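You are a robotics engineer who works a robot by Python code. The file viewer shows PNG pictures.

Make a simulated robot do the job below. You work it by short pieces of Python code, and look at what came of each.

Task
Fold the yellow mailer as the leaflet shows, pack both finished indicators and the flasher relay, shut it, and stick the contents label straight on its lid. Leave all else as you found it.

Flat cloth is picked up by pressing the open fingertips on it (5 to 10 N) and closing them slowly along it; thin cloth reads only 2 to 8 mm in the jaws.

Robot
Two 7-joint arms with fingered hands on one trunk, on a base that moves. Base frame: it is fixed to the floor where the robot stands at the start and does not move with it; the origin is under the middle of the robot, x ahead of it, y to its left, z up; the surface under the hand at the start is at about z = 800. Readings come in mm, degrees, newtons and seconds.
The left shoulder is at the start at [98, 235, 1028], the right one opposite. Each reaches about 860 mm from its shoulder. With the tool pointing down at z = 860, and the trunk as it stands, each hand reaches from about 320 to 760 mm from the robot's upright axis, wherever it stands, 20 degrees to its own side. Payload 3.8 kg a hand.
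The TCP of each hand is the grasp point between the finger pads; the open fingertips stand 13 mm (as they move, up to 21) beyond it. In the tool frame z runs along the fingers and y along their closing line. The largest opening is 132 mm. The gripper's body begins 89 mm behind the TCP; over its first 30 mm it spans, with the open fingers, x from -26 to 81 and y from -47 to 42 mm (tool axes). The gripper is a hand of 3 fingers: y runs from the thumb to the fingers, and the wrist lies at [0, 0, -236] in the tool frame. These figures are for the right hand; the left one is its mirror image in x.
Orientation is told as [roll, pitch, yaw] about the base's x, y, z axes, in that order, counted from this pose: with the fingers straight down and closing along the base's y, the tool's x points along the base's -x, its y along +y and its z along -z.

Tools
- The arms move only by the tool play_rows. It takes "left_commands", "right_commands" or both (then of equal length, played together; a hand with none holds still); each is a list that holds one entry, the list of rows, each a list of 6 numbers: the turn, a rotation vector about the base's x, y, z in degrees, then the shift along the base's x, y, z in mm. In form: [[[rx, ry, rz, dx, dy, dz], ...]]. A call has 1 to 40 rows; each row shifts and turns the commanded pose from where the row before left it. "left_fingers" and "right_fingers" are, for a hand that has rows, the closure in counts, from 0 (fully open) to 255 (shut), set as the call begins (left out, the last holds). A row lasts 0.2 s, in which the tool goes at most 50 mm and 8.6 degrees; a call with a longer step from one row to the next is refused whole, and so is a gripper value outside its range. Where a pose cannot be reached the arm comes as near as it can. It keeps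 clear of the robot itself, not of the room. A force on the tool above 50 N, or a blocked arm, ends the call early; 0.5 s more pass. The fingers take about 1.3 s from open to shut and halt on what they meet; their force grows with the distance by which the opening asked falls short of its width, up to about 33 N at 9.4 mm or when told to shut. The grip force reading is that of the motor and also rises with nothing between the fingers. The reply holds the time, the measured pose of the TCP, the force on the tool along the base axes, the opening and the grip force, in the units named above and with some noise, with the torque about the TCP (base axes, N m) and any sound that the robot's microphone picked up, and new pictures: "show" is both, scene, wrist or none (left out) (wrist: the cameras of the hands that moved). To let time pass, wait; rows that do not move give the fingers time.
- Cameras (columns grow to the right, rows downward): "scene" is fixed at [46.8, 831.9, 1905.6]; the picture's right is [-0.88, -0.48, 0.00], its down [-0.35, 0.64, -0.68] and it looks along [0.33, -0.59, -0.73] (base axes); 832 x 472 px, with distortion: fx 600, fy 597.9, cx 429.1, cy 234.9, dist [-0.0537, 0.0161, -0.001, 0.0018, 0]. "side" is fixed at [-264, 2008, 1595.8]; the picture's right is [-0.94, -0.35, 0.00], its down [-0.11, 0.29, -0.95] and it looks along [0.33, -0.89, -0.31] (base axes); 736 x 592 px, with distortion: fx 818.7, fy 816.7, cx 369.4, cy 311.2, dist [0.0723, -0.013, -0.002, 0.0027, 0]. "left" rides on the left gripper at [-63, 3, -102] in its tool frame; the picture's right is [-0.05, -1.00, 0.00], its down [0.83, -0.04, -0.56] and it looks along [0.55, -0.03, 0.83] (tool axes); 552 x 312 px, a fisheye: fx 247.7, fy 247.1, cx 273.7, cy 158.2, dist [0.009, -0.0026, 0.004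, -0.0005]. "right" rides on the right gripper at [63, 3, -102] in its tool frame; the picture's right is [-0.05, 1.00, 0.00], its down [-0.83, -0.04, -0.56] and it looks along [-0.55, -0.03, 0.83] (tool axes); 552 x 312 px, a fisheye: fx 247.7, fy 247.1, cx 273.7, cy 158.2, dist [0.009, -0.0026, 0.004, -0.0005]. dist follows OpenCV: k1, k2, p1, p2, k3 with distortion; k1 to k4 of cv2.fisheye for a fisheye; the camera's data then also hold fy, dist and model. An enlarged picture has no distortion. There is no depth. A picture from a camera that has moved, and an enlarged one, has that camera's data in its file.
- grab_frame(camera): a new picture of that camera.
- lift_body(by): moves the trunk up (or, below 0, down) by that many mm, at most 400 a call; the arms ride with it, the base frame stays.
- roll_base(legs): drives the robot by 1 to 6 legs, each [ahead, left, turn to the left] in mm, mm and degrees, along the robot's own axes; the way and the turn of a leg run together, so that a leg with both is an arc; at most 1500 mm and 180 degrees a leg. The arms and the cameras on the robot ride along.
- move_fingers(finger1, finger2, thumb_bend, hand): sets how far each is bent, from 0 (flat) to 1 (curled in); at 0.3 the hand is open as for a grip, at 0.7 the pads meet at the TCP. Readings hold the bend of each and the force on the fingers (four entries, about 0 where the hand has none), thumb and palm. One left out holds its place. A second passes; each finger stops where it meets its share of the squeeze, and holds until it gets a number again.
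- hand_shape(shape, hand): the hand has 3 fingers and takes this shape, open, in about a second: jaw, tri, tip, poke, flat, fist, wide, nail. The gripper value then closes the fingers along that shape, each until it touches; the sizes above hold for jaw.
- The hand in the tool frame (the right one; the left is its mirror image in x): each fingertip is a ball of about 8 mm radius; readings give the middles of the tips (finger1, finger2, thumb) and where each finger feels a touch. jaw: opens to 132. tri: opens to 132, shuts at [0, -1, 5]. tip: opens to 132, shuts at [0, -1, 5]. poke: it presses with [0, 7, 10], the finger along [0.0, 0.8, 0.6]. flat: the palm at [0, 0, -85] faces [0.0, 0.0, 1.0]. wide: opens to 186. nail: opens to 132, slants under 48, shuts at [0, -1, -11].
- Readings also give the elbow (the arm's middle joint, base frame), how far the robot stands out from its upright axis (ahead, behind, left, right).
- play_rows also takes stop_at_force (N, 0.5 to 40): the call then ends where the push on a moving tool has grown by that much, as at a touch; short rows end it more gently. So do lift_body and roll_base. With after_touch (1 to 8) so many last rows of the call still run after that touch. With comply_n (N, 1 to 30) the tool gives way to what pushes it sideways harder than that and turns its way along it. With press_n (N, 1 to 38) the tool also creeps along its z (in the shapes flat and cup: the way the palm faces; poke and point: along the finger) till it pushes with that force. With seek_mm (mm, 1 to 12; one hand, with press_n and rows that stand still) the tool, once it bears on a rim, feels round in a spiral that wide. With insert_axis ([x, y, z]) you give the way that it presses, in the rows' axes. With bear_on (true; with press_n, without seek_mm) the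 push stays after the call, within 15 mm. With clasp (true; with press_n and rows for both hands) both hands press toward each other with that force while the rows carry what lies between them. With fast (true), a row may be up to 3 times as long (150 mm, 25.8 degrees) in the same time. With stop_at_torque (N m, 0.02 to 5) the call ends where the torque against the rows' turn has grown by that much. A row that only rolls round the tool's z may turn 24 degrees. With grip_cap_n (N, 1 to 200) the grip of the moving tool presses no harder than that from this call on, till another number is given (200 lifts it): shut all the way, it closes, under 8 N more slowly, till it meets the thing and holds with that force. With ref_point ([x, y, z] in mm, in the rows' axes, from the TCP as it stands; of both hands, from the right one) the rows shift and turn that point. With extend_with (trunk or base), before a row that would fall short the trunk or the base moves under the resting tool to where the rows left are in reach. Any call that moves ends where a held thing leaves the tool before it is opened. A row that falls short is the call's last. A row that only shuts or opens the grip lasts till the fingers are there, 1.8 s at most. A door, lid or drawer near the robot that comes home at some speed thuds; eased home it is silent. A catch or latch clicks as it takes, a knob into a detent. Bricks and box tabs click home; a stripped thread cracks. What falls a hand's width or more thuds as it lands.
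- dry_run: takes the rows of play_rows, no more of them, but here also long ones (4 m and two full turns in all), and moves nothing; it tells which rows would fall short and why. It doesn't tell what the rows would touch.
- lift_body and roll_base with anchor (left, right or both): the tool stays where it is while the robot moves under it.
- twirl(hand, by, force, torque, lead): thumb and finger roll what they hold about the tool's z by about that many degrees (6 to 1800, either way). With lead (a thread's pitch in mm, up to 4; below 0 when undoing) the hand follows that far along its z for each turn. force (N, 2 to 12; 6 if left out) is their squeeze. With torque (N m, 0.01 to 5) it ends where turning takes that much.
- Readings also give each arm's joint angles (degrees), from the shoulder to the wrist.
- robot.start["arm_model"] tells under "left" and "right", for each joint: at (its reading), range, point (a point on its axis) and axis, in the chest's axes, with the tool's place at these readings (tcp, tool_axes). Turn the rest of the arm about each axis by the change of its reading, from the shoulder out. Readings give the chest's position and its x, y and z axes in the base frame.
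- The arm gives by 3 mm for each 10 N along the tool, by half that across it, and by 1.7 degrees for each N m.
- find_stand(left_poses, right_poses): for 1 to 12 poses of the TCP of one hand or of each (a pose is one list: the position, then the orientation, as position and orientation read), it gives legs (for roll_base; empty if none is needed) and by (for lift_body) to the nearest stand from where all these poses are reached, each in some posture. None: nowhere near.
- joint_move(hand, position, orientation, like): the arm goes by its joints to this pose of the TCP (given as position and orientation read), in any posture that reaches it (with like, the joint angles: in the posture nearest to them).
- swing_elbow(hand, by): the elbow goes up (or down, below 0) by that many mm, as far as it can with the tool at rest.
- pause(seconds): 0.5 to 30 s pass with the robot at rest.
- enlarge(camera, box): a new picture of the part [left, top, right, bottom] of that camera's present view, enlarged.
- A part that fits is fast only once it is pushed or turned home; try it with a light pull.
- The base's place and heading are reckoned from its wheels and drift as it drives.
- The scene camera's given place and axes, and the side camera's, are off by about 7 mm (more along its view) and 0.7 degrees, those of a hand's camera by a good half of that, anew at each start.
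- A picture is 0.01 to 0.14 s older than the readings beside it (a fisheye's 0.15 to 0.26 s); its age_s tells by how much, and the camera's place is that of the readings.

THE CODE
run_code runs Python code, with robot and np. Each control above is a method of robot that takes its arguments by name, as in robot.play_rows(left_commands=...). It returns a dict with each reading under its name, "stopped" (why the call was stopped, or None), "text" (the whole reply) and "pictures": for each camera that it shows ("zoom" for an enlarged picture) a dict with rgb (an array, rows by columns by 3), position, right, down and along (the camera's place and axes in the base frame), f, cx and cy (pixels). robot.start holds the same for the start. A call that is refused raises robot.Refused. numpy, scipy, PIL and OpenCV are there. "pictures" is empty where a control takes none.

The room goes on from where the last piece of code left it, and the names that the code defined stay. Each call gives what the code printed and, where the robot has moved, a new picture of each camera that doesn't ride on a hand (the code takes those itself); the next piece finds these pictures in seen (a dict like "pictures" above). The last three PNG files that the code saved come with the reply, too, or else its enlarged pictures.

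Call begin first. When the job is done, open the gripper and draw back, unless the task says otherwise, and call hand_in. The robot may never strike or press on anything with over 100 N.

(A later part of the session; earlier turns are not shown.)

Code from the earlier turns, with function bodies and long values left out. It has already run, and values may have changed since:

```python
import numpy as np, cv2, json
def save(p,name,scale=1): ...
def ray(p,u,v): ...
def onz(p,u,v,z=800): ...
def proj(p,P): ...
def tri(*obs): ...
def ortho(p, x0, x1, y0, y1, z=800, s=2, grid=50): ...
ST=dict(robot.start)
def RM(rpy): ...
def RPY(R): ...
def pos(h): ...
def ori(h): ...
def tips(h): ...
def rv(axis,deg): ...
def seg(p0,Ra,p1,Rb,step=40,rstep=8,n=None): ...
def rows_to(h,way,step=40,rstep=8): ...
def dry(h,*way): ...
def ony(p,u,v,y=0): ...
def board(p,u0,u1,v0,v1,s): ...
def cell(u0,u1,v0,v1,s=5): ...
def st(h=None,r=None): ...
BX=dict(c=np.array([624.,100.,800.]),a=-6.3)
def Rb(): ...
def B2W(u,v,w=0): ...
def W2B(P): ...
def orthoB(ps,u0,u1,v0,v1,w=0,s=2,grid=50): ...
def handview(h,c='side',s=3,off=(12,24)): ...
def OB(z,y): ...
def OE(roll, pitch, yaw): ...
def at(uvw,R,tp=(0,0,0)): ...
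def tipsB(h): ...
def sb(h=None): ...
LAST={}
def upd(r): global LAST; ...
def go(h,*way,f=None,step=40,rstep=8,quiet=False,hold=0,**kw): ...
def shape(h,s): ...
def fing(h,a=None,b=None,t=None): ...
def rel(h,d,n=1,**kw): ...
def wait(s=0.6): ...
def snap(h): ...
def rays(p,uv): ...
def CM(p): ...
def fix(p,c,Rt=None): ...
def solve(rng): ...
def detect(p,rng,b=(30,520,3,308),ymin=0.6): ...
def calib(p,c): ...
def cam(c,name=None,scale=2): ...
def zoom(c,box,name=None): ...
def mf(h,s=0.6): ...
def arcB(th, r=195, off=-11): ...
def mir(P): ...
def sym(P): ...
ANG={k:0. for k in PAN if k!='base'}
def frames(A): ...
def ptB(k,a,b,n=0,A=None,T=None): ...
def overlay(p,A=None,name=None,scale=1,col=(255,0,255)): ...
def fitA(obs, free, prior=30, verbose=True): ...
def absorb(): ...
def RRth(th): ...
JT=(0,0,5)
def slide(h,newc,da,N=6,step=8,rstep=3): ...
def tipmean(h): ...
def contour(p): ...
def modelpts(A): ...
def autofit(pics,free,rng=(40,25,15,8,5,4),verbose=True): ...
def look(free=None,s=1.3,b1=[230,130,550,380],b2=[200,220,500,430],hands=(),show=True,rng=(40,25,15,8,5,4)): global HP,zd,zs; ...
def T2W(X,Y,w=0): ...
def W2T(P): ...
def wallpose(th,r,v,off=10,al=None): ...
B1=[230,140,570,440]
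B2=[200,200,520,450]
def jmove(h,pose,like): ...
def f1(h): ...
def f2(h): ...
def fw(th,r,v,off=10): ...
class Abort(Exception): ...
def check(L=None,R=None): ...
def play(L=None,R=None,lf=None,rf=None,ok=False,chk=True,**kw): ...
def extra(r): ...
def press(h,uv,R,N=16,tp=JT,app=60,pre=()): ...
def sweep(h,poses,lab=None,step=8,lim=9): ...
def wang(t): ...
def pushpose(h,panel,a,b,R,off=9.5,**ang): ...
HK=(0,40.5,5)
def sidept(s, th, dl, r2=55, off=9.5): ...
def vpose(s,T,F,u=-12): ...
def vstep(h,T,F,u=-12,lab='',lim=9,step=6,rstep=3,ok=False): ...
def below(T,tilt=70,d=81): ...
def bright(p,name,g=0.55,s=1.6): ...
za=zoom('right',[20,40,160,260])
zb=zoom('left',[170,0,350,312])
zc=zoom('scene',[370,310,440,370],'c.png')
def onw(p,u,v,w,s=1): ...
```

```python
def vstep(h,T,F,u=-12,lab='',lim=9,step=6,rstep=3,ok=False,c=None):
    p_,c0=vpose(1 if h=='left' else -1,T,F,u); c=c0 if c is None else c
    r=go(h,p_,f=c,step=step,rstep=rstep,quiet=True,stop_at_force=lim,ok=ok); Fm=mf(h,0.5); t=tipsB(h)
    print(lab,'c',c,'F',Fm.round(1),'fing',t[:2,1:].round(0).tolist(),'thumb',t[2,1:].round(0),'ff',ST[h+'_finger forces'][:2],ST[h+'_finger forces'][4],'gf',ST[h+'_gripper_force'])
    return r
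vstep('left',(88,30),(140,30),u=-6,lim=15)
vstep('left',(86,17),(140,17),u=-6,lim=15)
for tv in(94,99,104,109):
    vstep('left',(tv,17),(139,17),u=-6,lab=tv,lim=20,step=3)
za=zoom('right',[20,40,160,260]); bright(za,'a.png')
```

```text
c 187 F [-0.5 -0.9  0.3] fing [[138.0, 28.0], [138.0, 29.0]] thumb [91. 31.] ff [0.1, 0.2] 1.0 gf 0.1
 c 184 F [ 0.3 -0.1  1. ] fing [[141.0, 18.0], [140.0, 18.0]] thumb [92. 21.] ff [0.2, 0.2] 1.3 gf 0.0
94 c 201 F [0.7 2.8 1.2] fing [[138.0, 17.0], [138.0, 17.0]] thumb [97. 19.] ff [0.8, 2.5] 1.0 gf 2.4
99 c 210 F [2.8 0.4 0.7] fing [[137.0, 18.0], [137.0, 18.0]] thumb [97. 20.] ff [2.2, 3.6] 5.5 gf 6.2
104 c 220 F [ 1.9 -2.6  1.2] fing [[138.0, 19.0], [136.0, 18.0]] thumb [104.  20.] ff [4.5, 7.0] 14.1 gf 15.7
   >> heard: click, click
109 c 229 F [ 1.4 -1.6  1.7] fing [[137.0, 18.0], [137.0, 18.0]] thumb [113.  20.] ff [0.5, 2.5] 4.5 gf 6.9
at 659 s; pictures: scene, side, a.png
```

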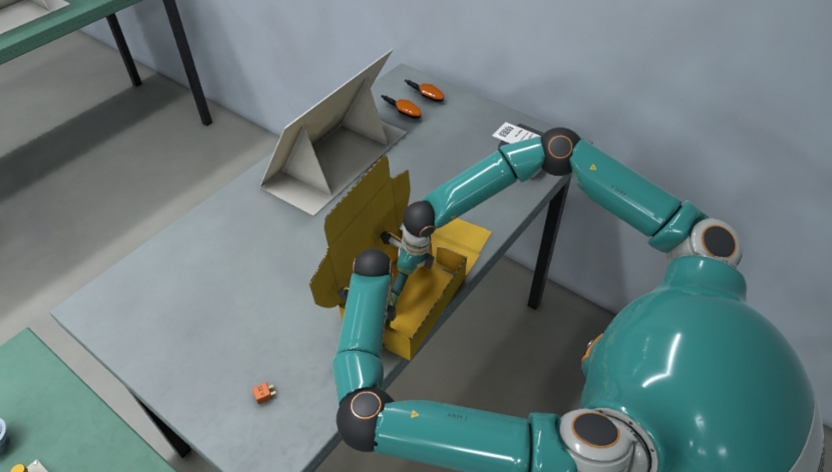

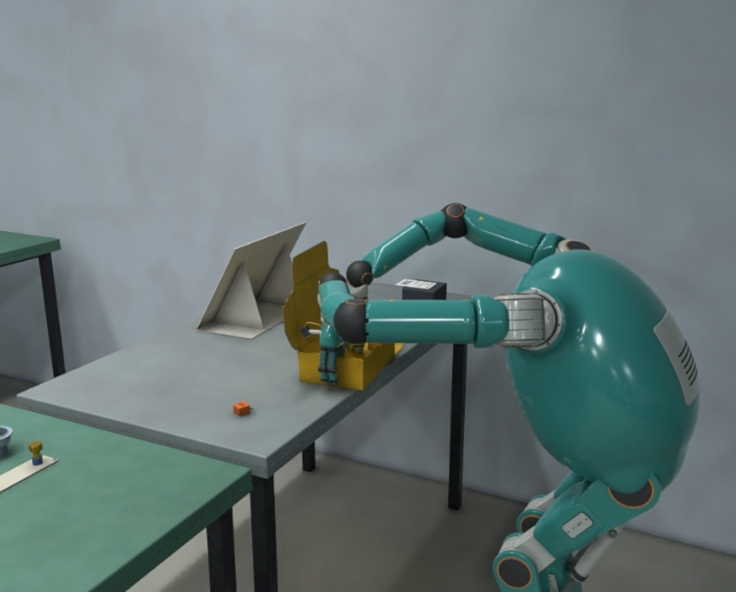

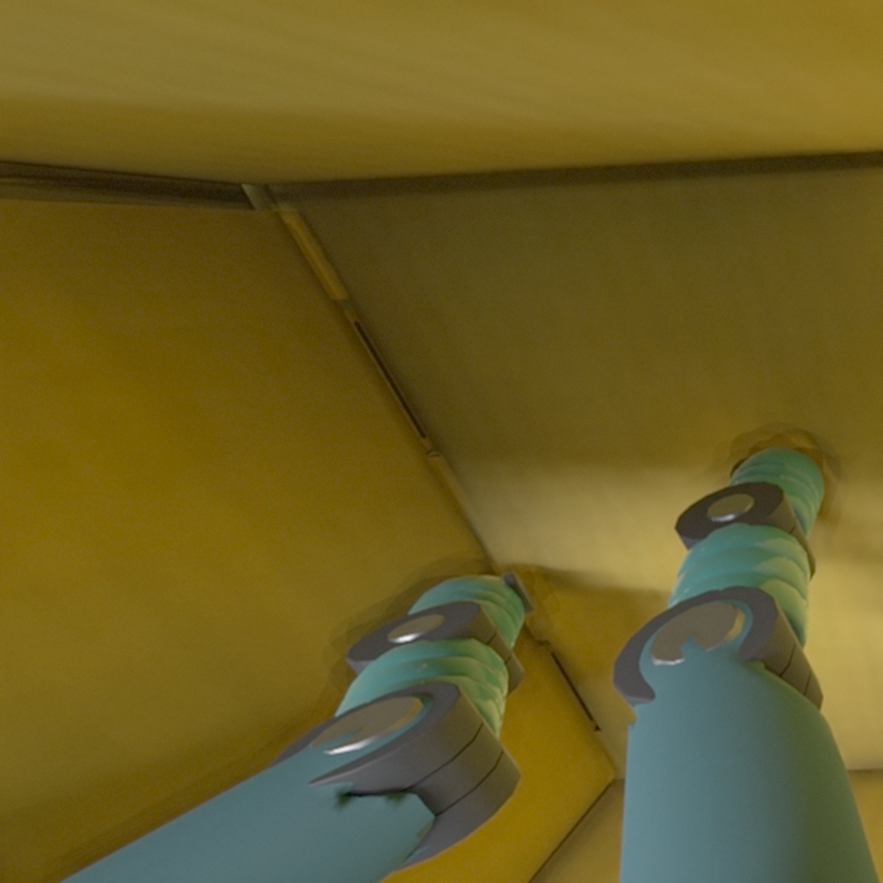

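```python
play(L=[[0]*6]*2,lf=170); rel('left',(0,0,100),5,quiet=True)
go('left',at((-10,190,140),OE(-10,-22,0)),f=0); wait()
ANG.update(oL=90,sL=90,iL=90)
look(['du','dv','rz','front','back','lid','oL'],b1=B1,b2=B2,hands=('left',),rng=(10,8,5,4)); absorb()
```

```text
>> heard: click, click
L tcp [-10.9 189.6 141.2] tips [  2.1 262.3 129. ] [-20.2 261.5 119. ] [-10.2 115.1 150.2] F [0.5 0.2 0.3] ff [0.1, 0.0] [0.0, 0.0] J [107  80 -63 116 -96  79 -18] el [-227  493  321]
{'du': 0.3, 'dv': 2.7, 'rz': 0.1, 'front': 89.4, 'back': 87.6, 'lid': -1.1, 'oL': 90.1} n [(559, 684), (458, 567), (535, 566)] rms 1.29
{'c': array([475.8, 140.6, 800. ]), 'a': 1.1248770904600016, 'top': np.float64(1.6454671567557853)}
at 664 s; pictures: scene, side, z.png, z2.png, h.png
```

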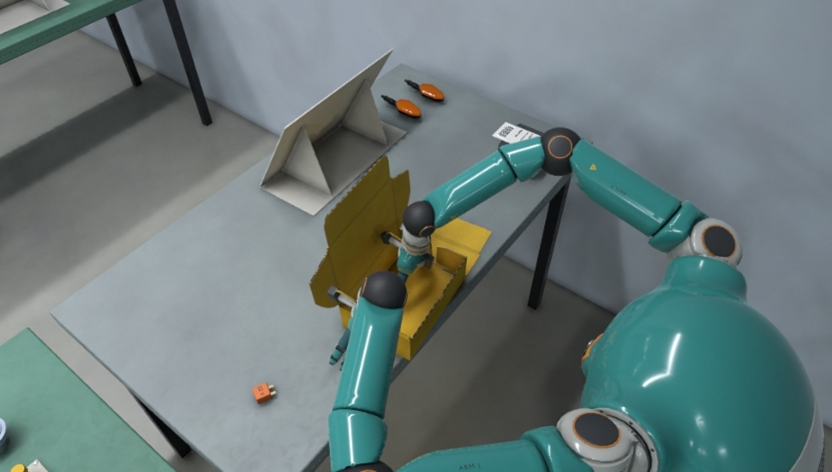

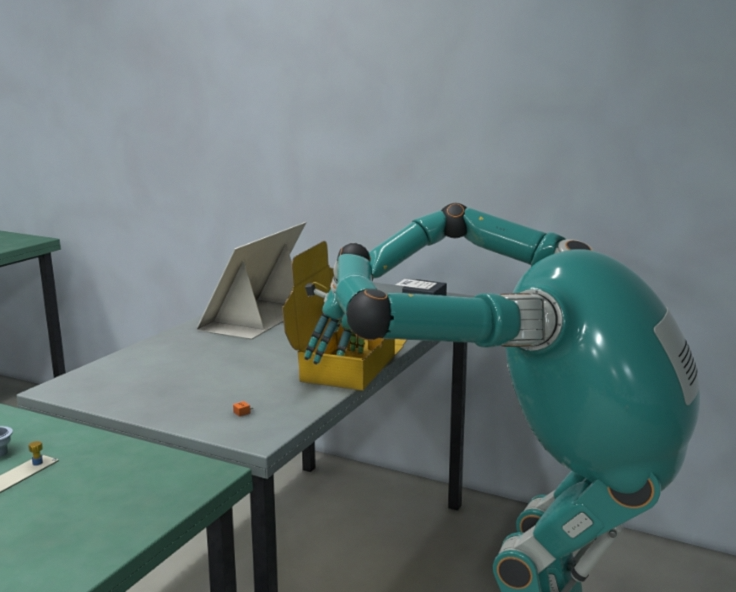

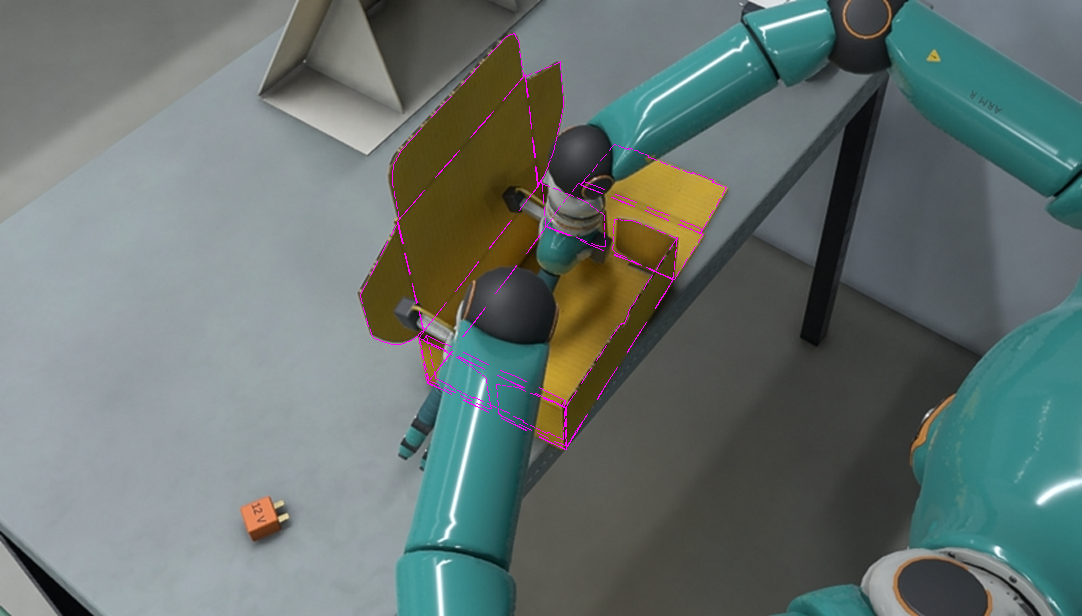

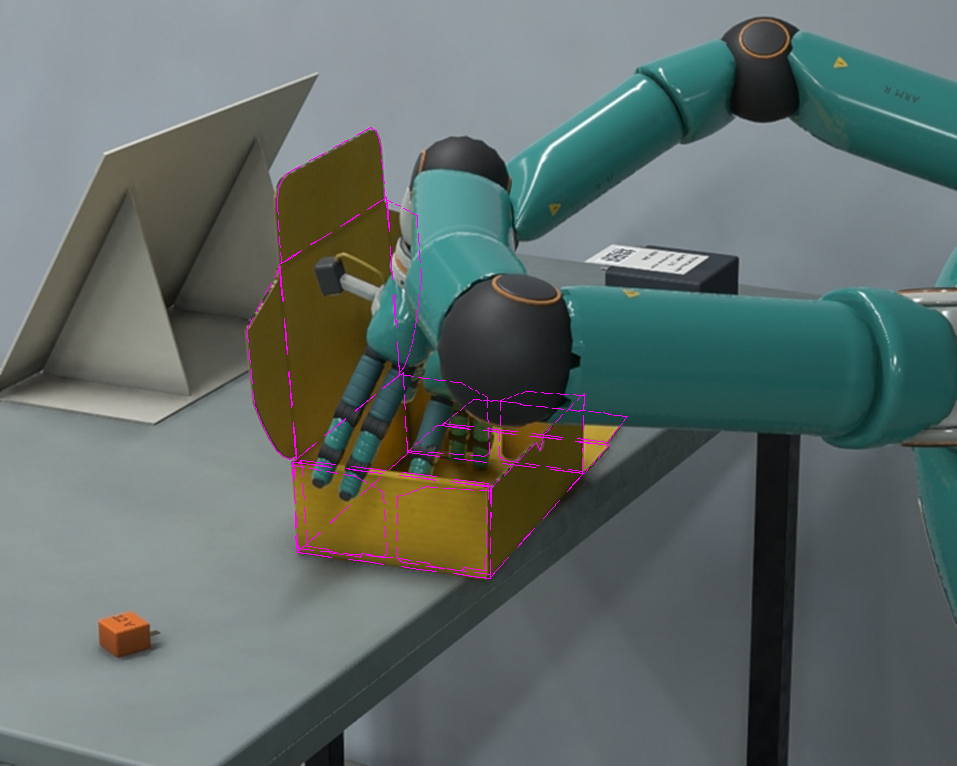

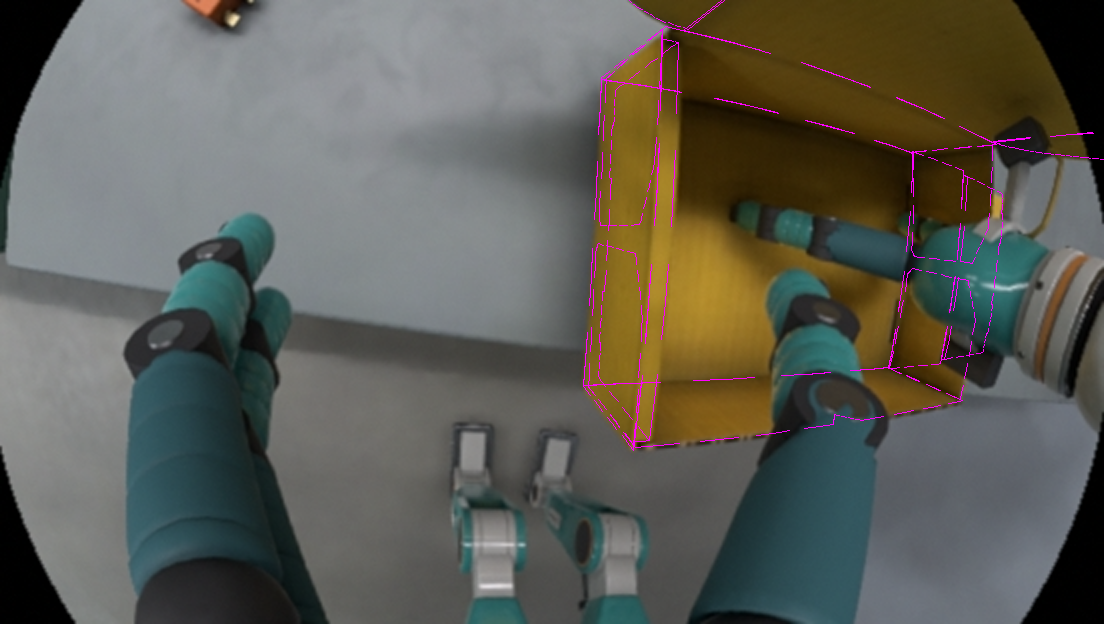

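```python
rel('right',(-12,6,115),6,quiet=True)
go('right',at((-70,-260,170),OE(15,-8,180)),quiet=True)
Rg=OE(0,0,0)
go('left',at((-12,123.5,125),Rg,JT),f=170,quiet=True)
go('left',at((-12,123.5,45),Rg,JT),step=15,stop_at_force=3)
play(L=[[0]*6]*2,lf=255,grip_cap_n=15); sb('left'); print(ST['left_grip_width'])
def carry(h,newc,newa,step=6,rstep=1.5,**kw):
    c0=BX['c'].copy(); p0=pos(h); newc=np.array([newc[0],newc[1],c0[2]]); da=newa-BX['a']
    n=max(1,int(np.ceil(max(np.linalg.norm(newc-c0)/step,abs(da)/rstep))))
    P=[c0+(newc-c0)*i/n+rv([0,0,1],da*i/n)@(p0-c0) for i in range(n+1)]
    rows=[[0,0,da/n,*(P[i+1]-P[i])] for i in range(n)]
    r=play(**{h[0].upper():rows},**kw)
    BX['c']=newc; BX['a']+=da; sb(h)
rel('left',(0,0,1.5),quiet=True)
carry('left',T2W(72,5),-13.6,stop_at_force=8)
rel('left',(0,0,-1.5),quiet=True)
play(L=[[0]*6]*2,lf=170,grip_cap_n=200); rel('left',(0,0,80),4,quiet=True)
wait(); look(['du','dv','rz','back','lid'],b1=B1,b2=B2,hands=('right',),rng=(25,15,8,5,4)); absorb()
print(W2T(B2W(-79,-275,0)),W2T(B2W(0,0,0)))
```

```text
L tcp [-12.8 125.2  51.4] tips [ -0.2 155.7  45.9] [-24.7 155.1  46.2] [-13.2  93.9  48.2] F [ 0.1  0.5 -0.3] ff [0.0, 0.0] [0.0, 0.0] J [107  56 -70  90 -89  91 -24] el [-164  391  281]
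L tcp [-12.8 125.3  51.3] tips [  0.  134.2  46. ] [-24.2 134.9  46.3] [-11.8 112.   46.8] F [ 0.1 -0.1  0.1] ff [3.6, 4.3] [8.0, 0.0] J [107  56 -70  91 -89  91 -24] el [-164  391  281]
4.3
L tcp [-13.9 124.6  52.7] tips [ -1.1 133.6  47.4] [-25.4 132.2  47.7] [-13.8 112.9  48.5] F [-0.3 -0.3 -0.7] ff [7.9, 7.1] [15.1, 0.1] J [109  52 -70  83 -89  92 -42] el [-233  326  279]
{'du': 5.2, 'dv': -0.7, 'rz': 2.0, 'back': 88.8, 'lid': -2.8} n [(560, 689), (587, 672), (753, 759)] rms 1.39
{'c': array([470. , 126.4, 800. ]), 'a': -11.592825229996983, 'top': np.float64(1.6454671567557853)}
[ -25.5 -263.5    0. ] [77.1  3.7  0. ]
at 683 s; pictures: scene, side, z.png, z2.png, h.png
```

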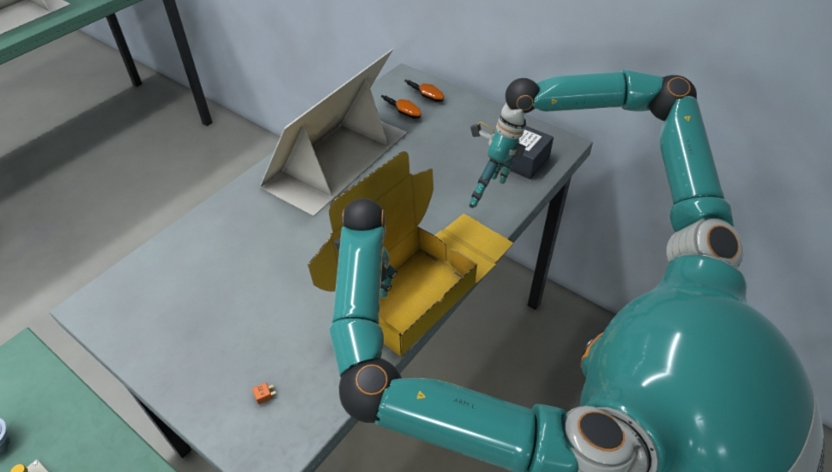

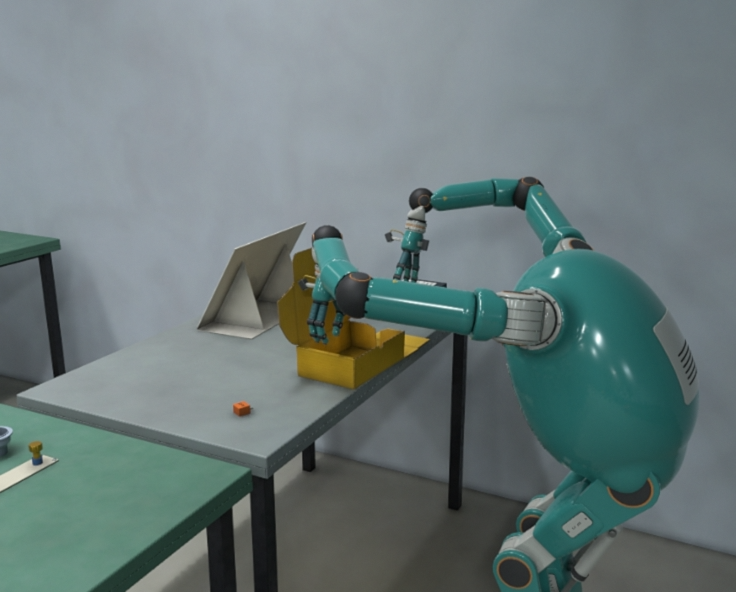

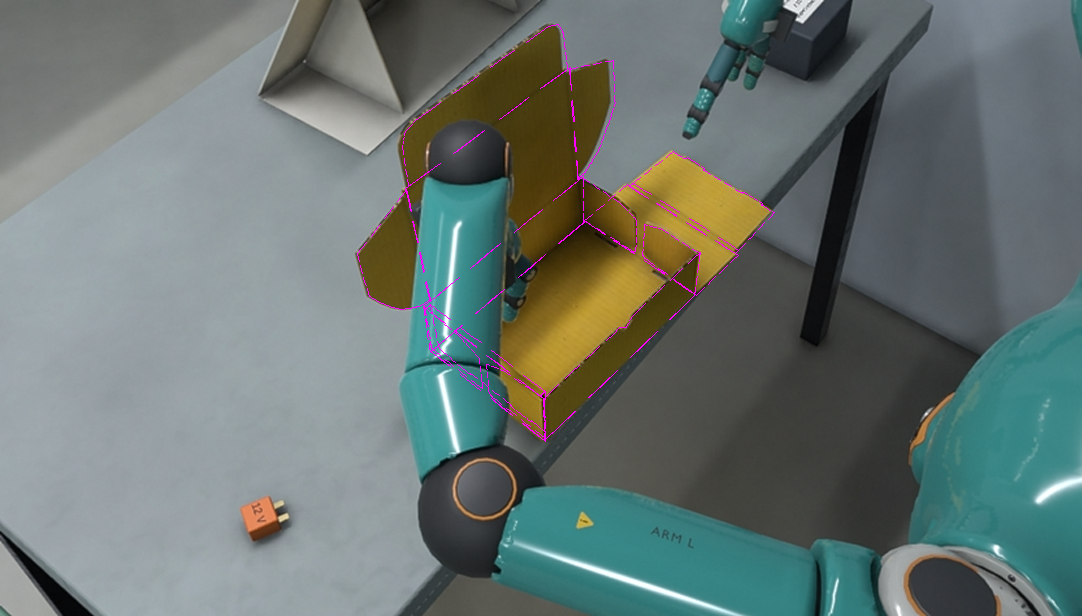

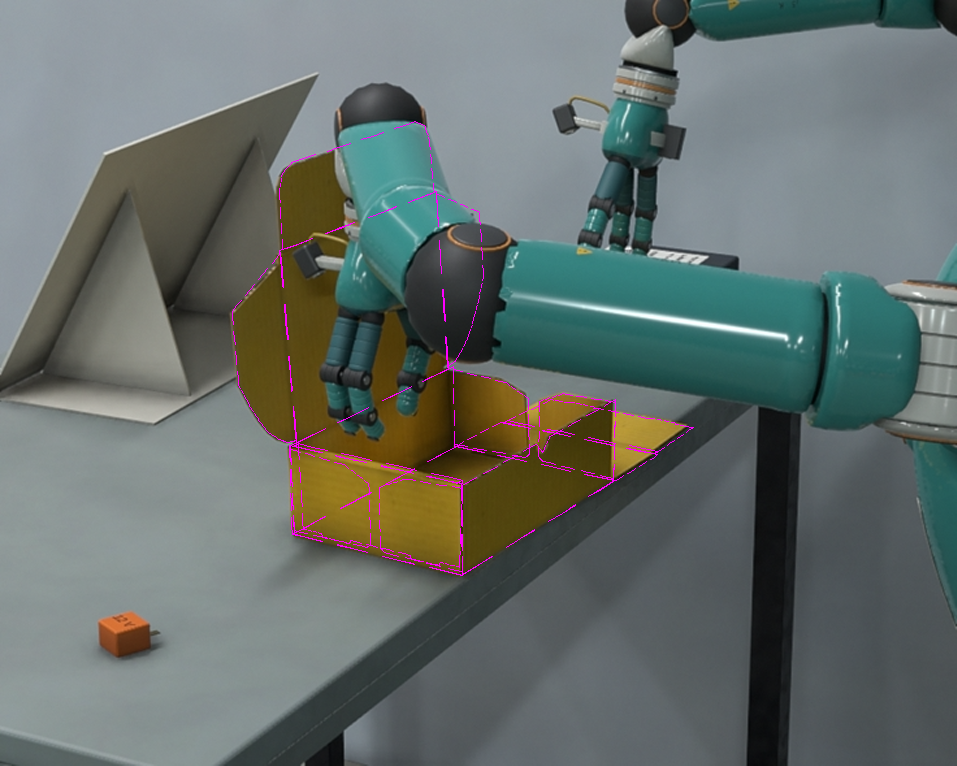

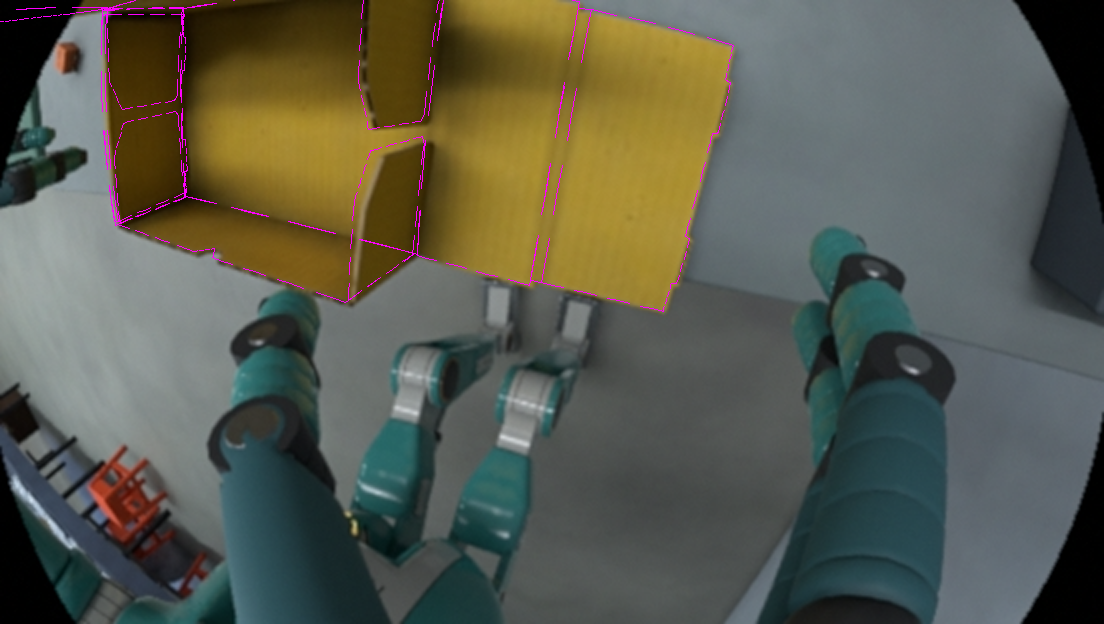

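```python
go('left',at((-5,60,130),OE(0,-9,0),JT),f=20,quiet=True)
press('left',(16,34),OE(0,-9,0),N=17,app=100)
Rs=OE(75,0,180)
way=[at((-50,-290,110),OE(35,-10,180),HK),at((-81,-330,40),Rs,HK),at((-81,-325,-14),Rs,HK),at((-81,-268,-14),Rs,HK)]
pl=[(0,0,-81),(8,8,-78),(20,18,-55),(38,26,-35),(55,27,-25),(72,27,-20),(88,27,-20)]
poses=[at((u,*sidept(-1,th,dl)),Rs,HK) for th,dl,u in pl]
check(R=rows_to('right',way+poses,25,7))
go('right',*way[:2],f=130,step=25)
print(W2T(B2W(-81+12,-275,0)),W2T(B2W(-81+12,-330,0)))
go('right',way[2],step=10,stop_at_force=3)
go('right',way[3],step=10,stop_at_force=3)
wait(); overlay(cam('right'),name='h.png',scale=2);
```

```text
L tcp [15.7 32.6 16.9] tips [ 28.2 101.5  14.2] [  3.8 102.   10.9] [ 16.6 -38.1  12.5] F [-1.1 -0.7 13.6] ff [0.0, 12.2] [5.3, 0.0] J [ 110   40  -74   80 -100   84  -30] el [-199  272  259]
R tcp [ -81.9 -325.2   80.9] tips [ -69.9 -331.2   40.6] [ -93.2 -330.4   40.9] [ -81.7 -310.7  119.5] F [ 0.2  0.4 -0.5] ff [0.0, 0.0] [0.0, 0.0] J [ 103   96 -112   86   12   73 -126] el [-322 -568  313]
[ -15.5 -264.3    0. ] [ -20.3 -319.1    0. ]
R tcp [ -78.9 -318.9   24.9] tips [ -67.  -325.   -15.4] [ -90.3 -324.1  -15.1] [ -78.7 -304.3   63.4] F [ 0.8 -1.2 -0.1] ff [0.0, 0.0] [0.0, 0.0] J [  95   90 -110   82   15   72 -132] el [-299 -558  288]
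R tcp [ -81.7 -262.7   27.6] tips [ -69.7 -268.7  -12.7] [ -93.  -268.1  -12.4] [ -81.7 -248.2   66.1] F [-0.3  0.3  0.3] ff [0.1, 0.1] [0.0, 0.0] J [  96   88 -109   90   16   63 -132] el [-293 -549  291]
at 697 s; pictures: scene, side, h.png
```

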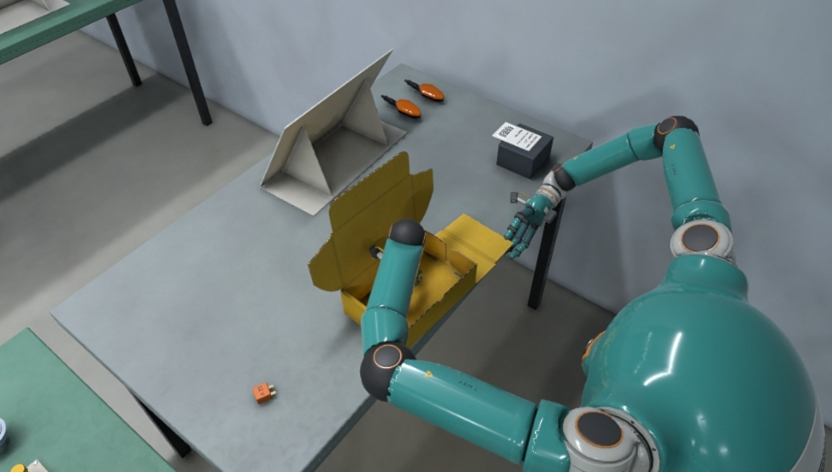

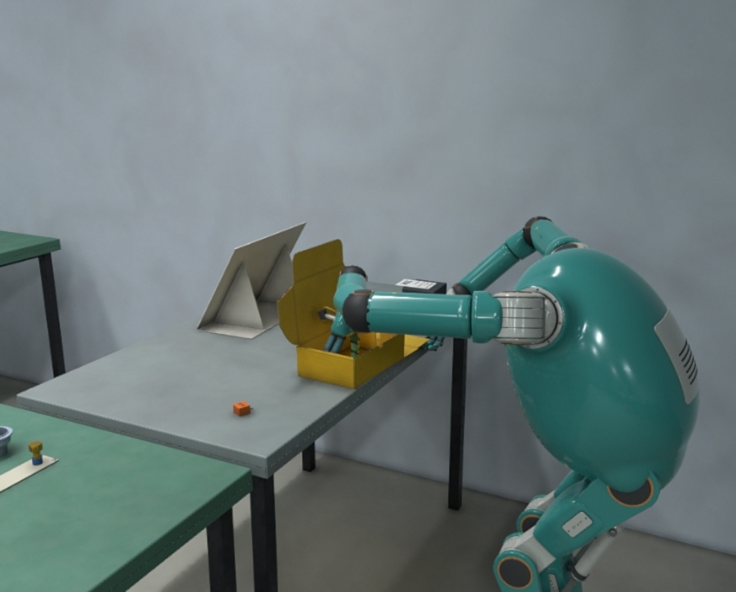

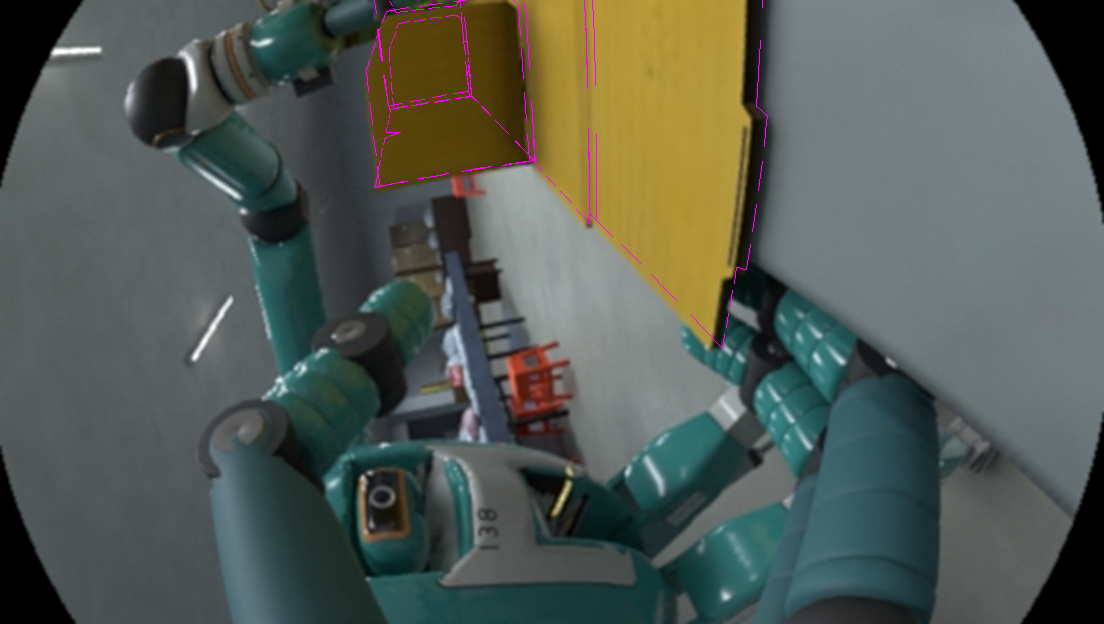

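```python
import inspect
print(pl)
for p in poses: print(np.round(W2B(p[0]),1) if not isinstance(p,np.ndarray) else p)
print(ANG, BX)
```

```text
[(0, 0, -81), (8, 8, -78), (20, 18, -55), (38, 26, -35), (55, 27, -25), (72, 27, -20), (88, 27, -20)]
[ -81.  -262.8   32.1]
[ -78.  -262.4   60.2]
[ -55.  -251.4   98.6]
[ -35.  -221.   141.3]
[ -25.  -186.6  166.4]
[ -20.  -147.2  180. ]
[ -20.  -108.1  181.8]
{'front': 89.35154955650562, 'back': 88.84337224659346, 'lid': -2.7597360724224176, 'tuck': 0, 'efL': 89, 'ebL': 89, 'oL': 90.05507282486295, 'sL': 90, 'iL': 90, 'dL': 0.0, 'efR': 88, 'ebR': 89, 'oR': 0, 'sR': 0.0, 'iR': 0.0, 'dR': 0, 'du': 0.0, 'dv': 0.0, 'dw': 0, 'rx': 0, 'ry': 0, 'rz': 0.0} {'c': array([470. , 126.4, 800. ]), 'a': -11.592825229996983, 'top': np.float64(1.6454671567557853)}
at 697 s; pictures: none, as the robot has not moved
```

```python
sweep('right',poses,pl,lim=7)
sb()
```

```text
(0, 0, -81) [-0.4  0.3  0.1] [[-70.0, -268.0, -9.0], [-93.0, -267.0, -8.0]]
(8, 8, -78) [-0.4 -0.  -0.6] [[-66.0, -268.0, 20.0], [-88.0, -268.0, 21.0]]
(20, 18, -55) [-0.5 -0.9 -1.1] [[-43.0, -258.0, 58.0], [-68.0, -258.0, 55.0]]
(38, 26, -35) [-0.2 -0.7 -0.6] [[-23.0, -226.0, 102.0], [-48.0, -225.0, 101.0]]
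(55, 27, -25) [-0.  -0.2 -0.4] [[-13.0, -193.0, 128.0], [-37.0, -193.0, 127.0]]
(72, 27, -20) [-0.4 -1.  -0.4] [[-9.0, -153.0, 140.0], [-33.0, -153.0, 139.0]]
(88, 27, -20) [ 0.2 -1.7  0.4] [[-7.0, -114.0, 144.0], [-31.0, -114.0, 143.0]]
L tcp [16.8 32.3 18.1] tips [ 29.2 101.3  15.7] [  6.3 101.1  11.1] [ 18.3 -37.7  13.4] F [ 0.4 -1.7 16.9] ff [0.0, 11.5] [4.9, 0.0] J [ 110   40  -74   79 -100   84  -30] el [-200  269  258]
R tcp [ -19.6 -107.9  183.3] tips [  -6.9 -113.8  144.2] [ -31.4 -114.4  142.8] [-19.6 -93.2 221.8] F [ 0.2 -1.7  0.4] ff [0.4, 0.9] [0.0, 0.0] J [ 120   80 -105   96   12   46 -105] el [-243 -501  344]
at 715 s; pictures: scene, side
```

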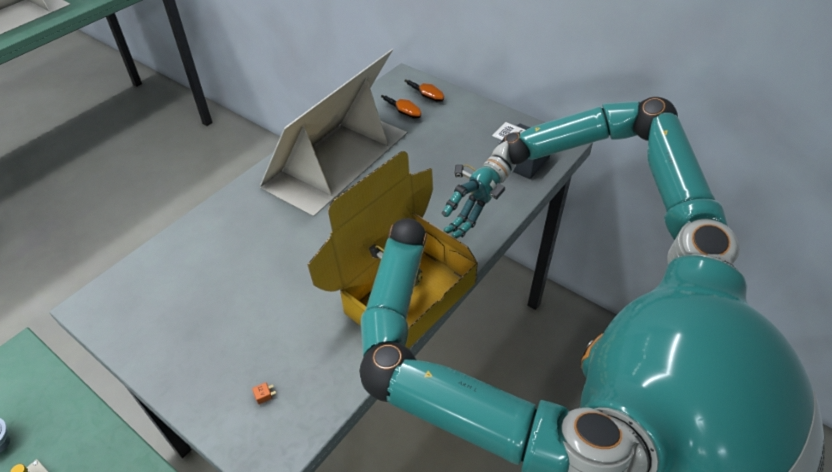

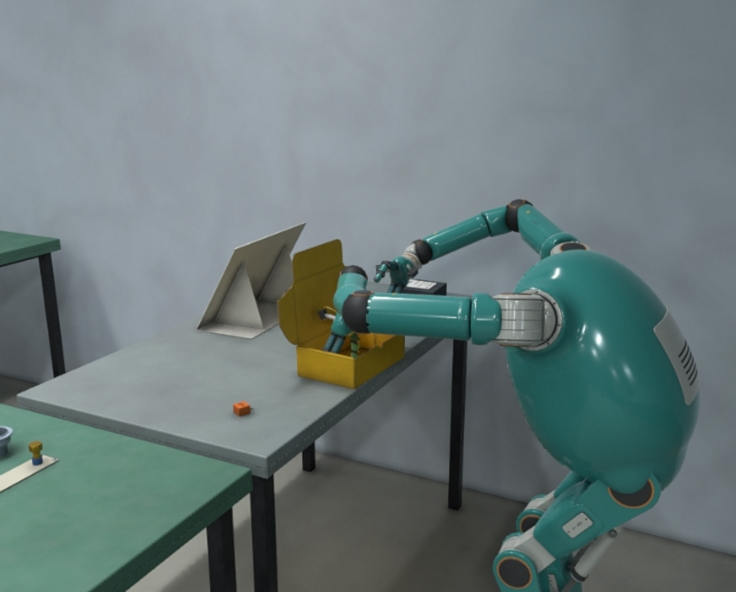

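```python
go('right',*[at((-20,*sidept(-1,th,dl)),Rs,HK) for th,dl in((75,18),(60,6),(48,0))],step=12)
go('right',at((-20,-275,85),Rs,HK),step=12)
seq=[]
for T in [(245,108),sidept(1,57,7,58),sidept(1,70,17,58),sidept(1,81,25,58)]: seq.append((T,below(T)))
for ph,w in((28,66),(45,66),(60,64),(75,62),(90,60)): seq.append((sidept(1,90,ph,58),(138.5,w)))
for ph,w in((105,56),(120,50),(135,45),(150,38)): seq.append((sidept(1,90,ph,56),(138.5,w)))
for T,F in seq: print(np.round(T),np.round(F),vpose(-1,T,F)[1])
P_=[vpose(-1,T,F)[0] for T,F in seq]+[vpose(-1,(88,30),(140,30),-6)[0],vpose(-1,(86,17),(140,17),-6)[0]]
try:
    check(R=rows_to('right',P_,25,8)); print('ok')
except Exception as e: print('ERR',e)
p=zoom('scene',[300,130,520,350],'z.png')
```

```text
R tcp [ -18.9 -223.8  139. ] tips [  -6.8 -228.1   98.6] [ -31.1 -228.2   98.3] [ -18.7 -209.4  177.6] F [ 0.5  0.4 -0.6] ff [0.0, 0.0] [0.0, 0.1] J [ 111   87 -105   87   11   62 -112] el [-276 -537  324]
R tcp [ -21.5 -268.1  126.3] tips [  -9.4 -272.3   85.9] [ -33.7 -272.5   85.6] [ -21.3 -253.6  164.9] F [-0.1 -0.3  0.9] ff [0.0, 0.1] [0.1, 0.0] J [ 107   88 -105   82   11   69 -114] el [-283 -542  315]
[245 108] [273.  32.] 132
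[208. 122.] [235.  46.] 132
[168. 140.] [196.  64.] 132
[132. 145.] [160.  69.] 132
[106. 143.] [138.  66.] 127
[ 90. 135.] [138.  66.] 126
[ 78. 124.] [138.  64.] 124
[ 69. 110.] [138.  62.] 126
[64. 95.] [138.  60.] 130
[65. 80.] [138.  56.] 139
[68. 64.] [138.  50.] 149
[74. 50.] [138.  45.] 164
[84. 39.] [138.  38.] 183
ok
at 719 s; pictures: scene, side, z.png
```

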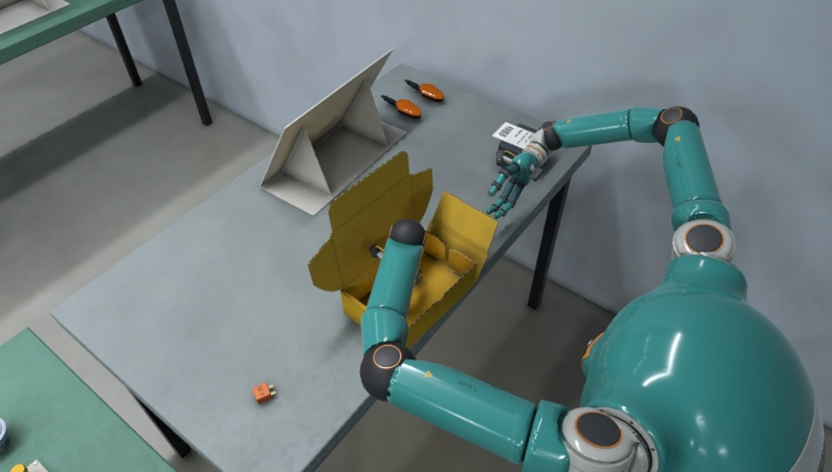

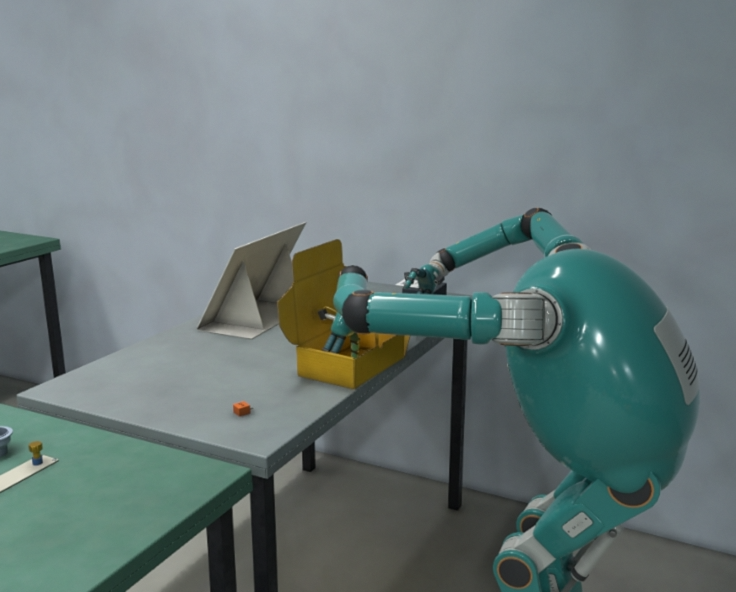

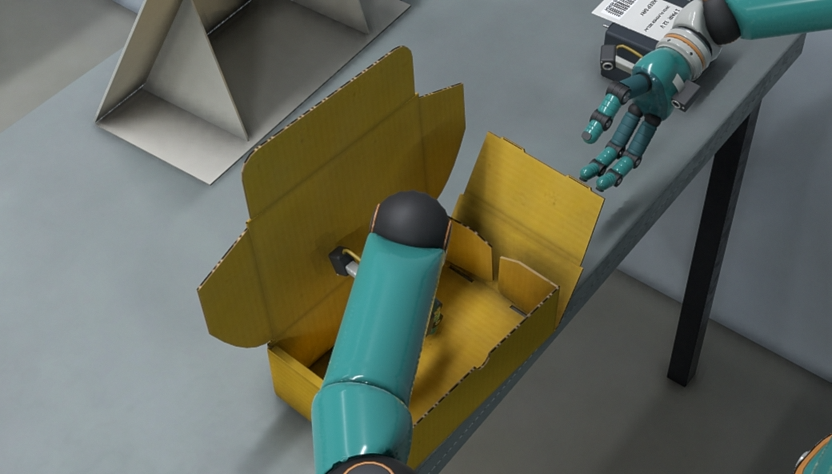

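```python
for i,(T,F) in enumerate(seq[:6]):
    vstep('right',T,F,lab=str(i))
sb()
p=zoom('scene',[300,130,520,350],'z.png')
```

```text
0 c 132 F [0.  0.1 0.2] fing [[-273.0, 32.0], [-274.0, 33.0]] thumb [-247.  109.] ff [0.0, 0.1] 0.0 gf 0.0
1 c 132 F [ 0.  -0.5 -0.2] fing [[-234.0, 44.0], [-235.0, 45.0]] thumb [-208.  121.] ff [0.0, 0.0] 0.1 gf 0.0
2 c 132 F [ 0.3 -0.4  0. ] fing [[-195.0, 65.0], [-196.0, 66.0]] thumb [-169.  142.] ff [0.0, 0.0] 0.2 gf 0.0
3 c 132 F [ 0.4 -1.1  0.1] fing [[-158.0, 65.0], [-159.0, 66.0]] thumb [-132.  142.] ff [0.0, 0.1] 0.6 gf 0.1
4 c 127 F [-0.3 -2.2  0.3] fing [[-138.0, 68.0], [-138.0, 69.0]] thumb [-107.  147.] ff [0.6, 0.1] 1.3 gf 0.1
5 c 126 F [ 0.1 -1.   1.7] fing [[-138.0, 65.0], [-140.0, 67.0]] thumb [-93. 134.] ff [0.0, 0.0] 2.0 gf 0.0
L tcp [15.9 32.8 17. ] tips [ 28.3 101.8  14.6] [  4.2 101.9  11.2] [ 16.8 -37.5  11.6] F [ 0.9  1.1 17. ] ff [0.0, 10.7] [6.2, 0.1] J [ 108   39  -74   79 -101   83  -31] el [-202  270  264]
R tcp [ -12.4 -120.3  102.2] tips [  -1.  -138.1   65. ] [ -25.2 -139.5   66.6] [-12.7 -93.2 133.7] F [ 0.1 -1.   1.7] ff [0.0, 0.0] [2.0, 0.0] J [ 126   74 -115   94   -6   41  -93] el [-227 -474  364]
at 734 s; pictures: scene, side, z.png
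```

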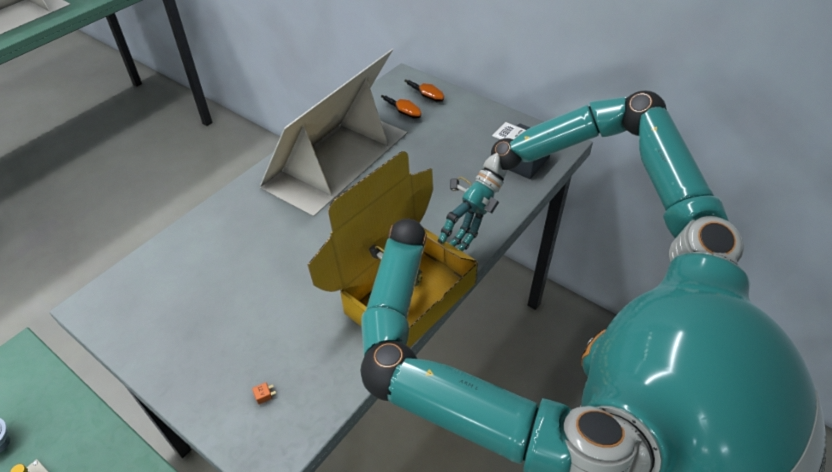

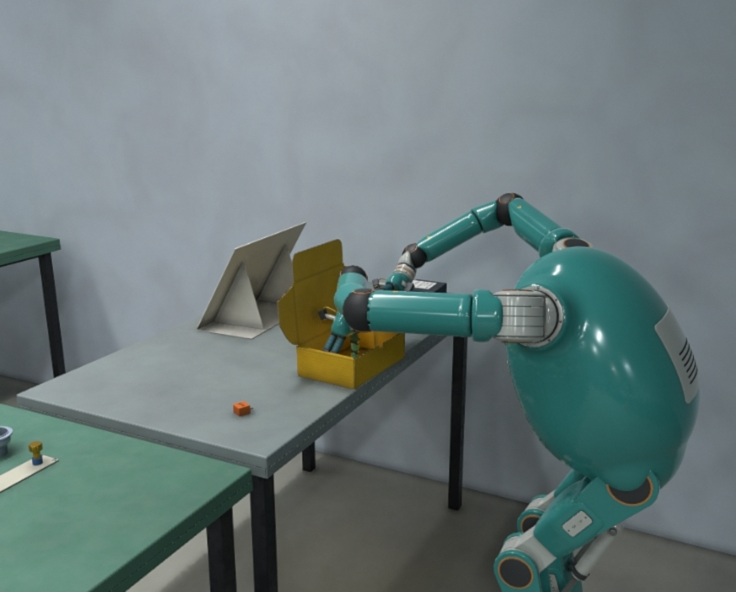

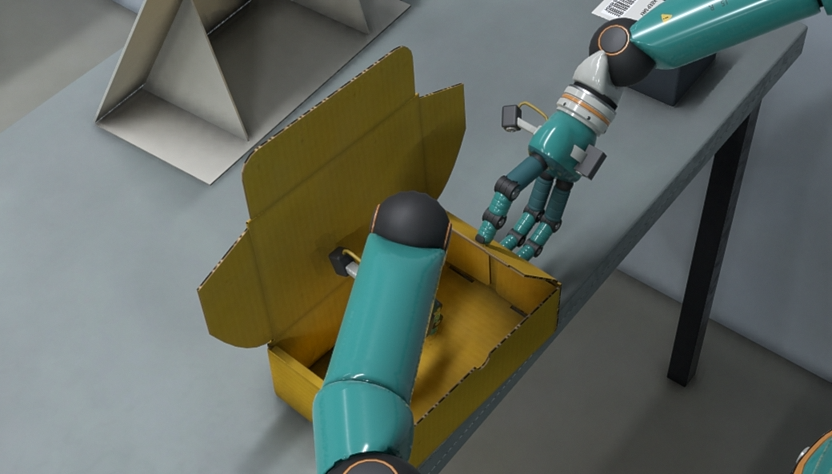

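```python
for i,(T,F) in enumerate(seq[6:]):
    vstep('right',T,F,lab=str(i+6))
sb()
p=zoom('scene',[380,170,500,330],'z.png')
p=cam('right','r.png')
```

```text
6 c 124 F [-0.5 -2.   1.1] fing [[-137.0, 64.0], [-137.0, 63.0]] thumb [-78. 124.] ff [0.0, 0.6] 1.6 gf 0.0
7 c 126 F [ 0.2 -2.8  3. ] fing [[-138.0, 63.0], [-139.0, 64.0]] thumb [-75. 109.] ff [0.9, 1.1] 1.9 gf 0.3
8 c 130 F [-0.  -2.1  2.6] fing [[-138.0, 59.0], [-139.0, 60.0]] thumb [-65.  97.] ff [0.6, 0.5] 1.8 gf 0.2
9 c 139 F [ 0.5 -2.7  2.2] fing [[-138.0, 56.0], [-138.0, 56.0]] thumb [-65.  81.] ff [0.5, 1.1] 1.5 gf 0.9
10 c 149 F [-1.8 -2.9  3.1] fing [[-137.0, 50.0], [-137.0, 51.0]] thumb [-70.  65.] ff [1.7, 2.1] 1.6 gf 1.2
11 c 164 F [-0.6 -1.9  3.3] fing [[-137.0, 43.0], [-138.0, 43.0]] thumb [-78.  49.] ff [1.2, 1.3] 1.5 gf 1.1
12 c 183 F [ 0.9 -3.5  4.6] fing [[-138.0, 40.0], [-137.0, 40.0]] thumb [-88.  43.] ff [1.5, 1.3] 1.5 gf 1.7
L tcp [15.8 32.7 17.2] tips [ 28.2 101.7  14.8] [  4.8 101.7   9.8] [ 17.3 -36.9  11.9] F [ 0.3  0.3 17.9] ff [0.0, 12.1] [5.9, 0.1] J [ 108   39  -74   78 -101   83  -31] el [-203  266  264]
R tcp [ -12.4 -113.    45.5] tips [  -0.6 -138.1   40.3] [ -24.4 -136.9   40.1] [-12.1 -88.3  42.8] F [ 0.9 -3.5  4.7] ff [1.5, 1.3] [1.5, 0.1] J [ 141   44 -127   85  -52   57  -36] el [-181 -310  423]
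at 746 s; pictures: scene, side, z.png, r.png
```

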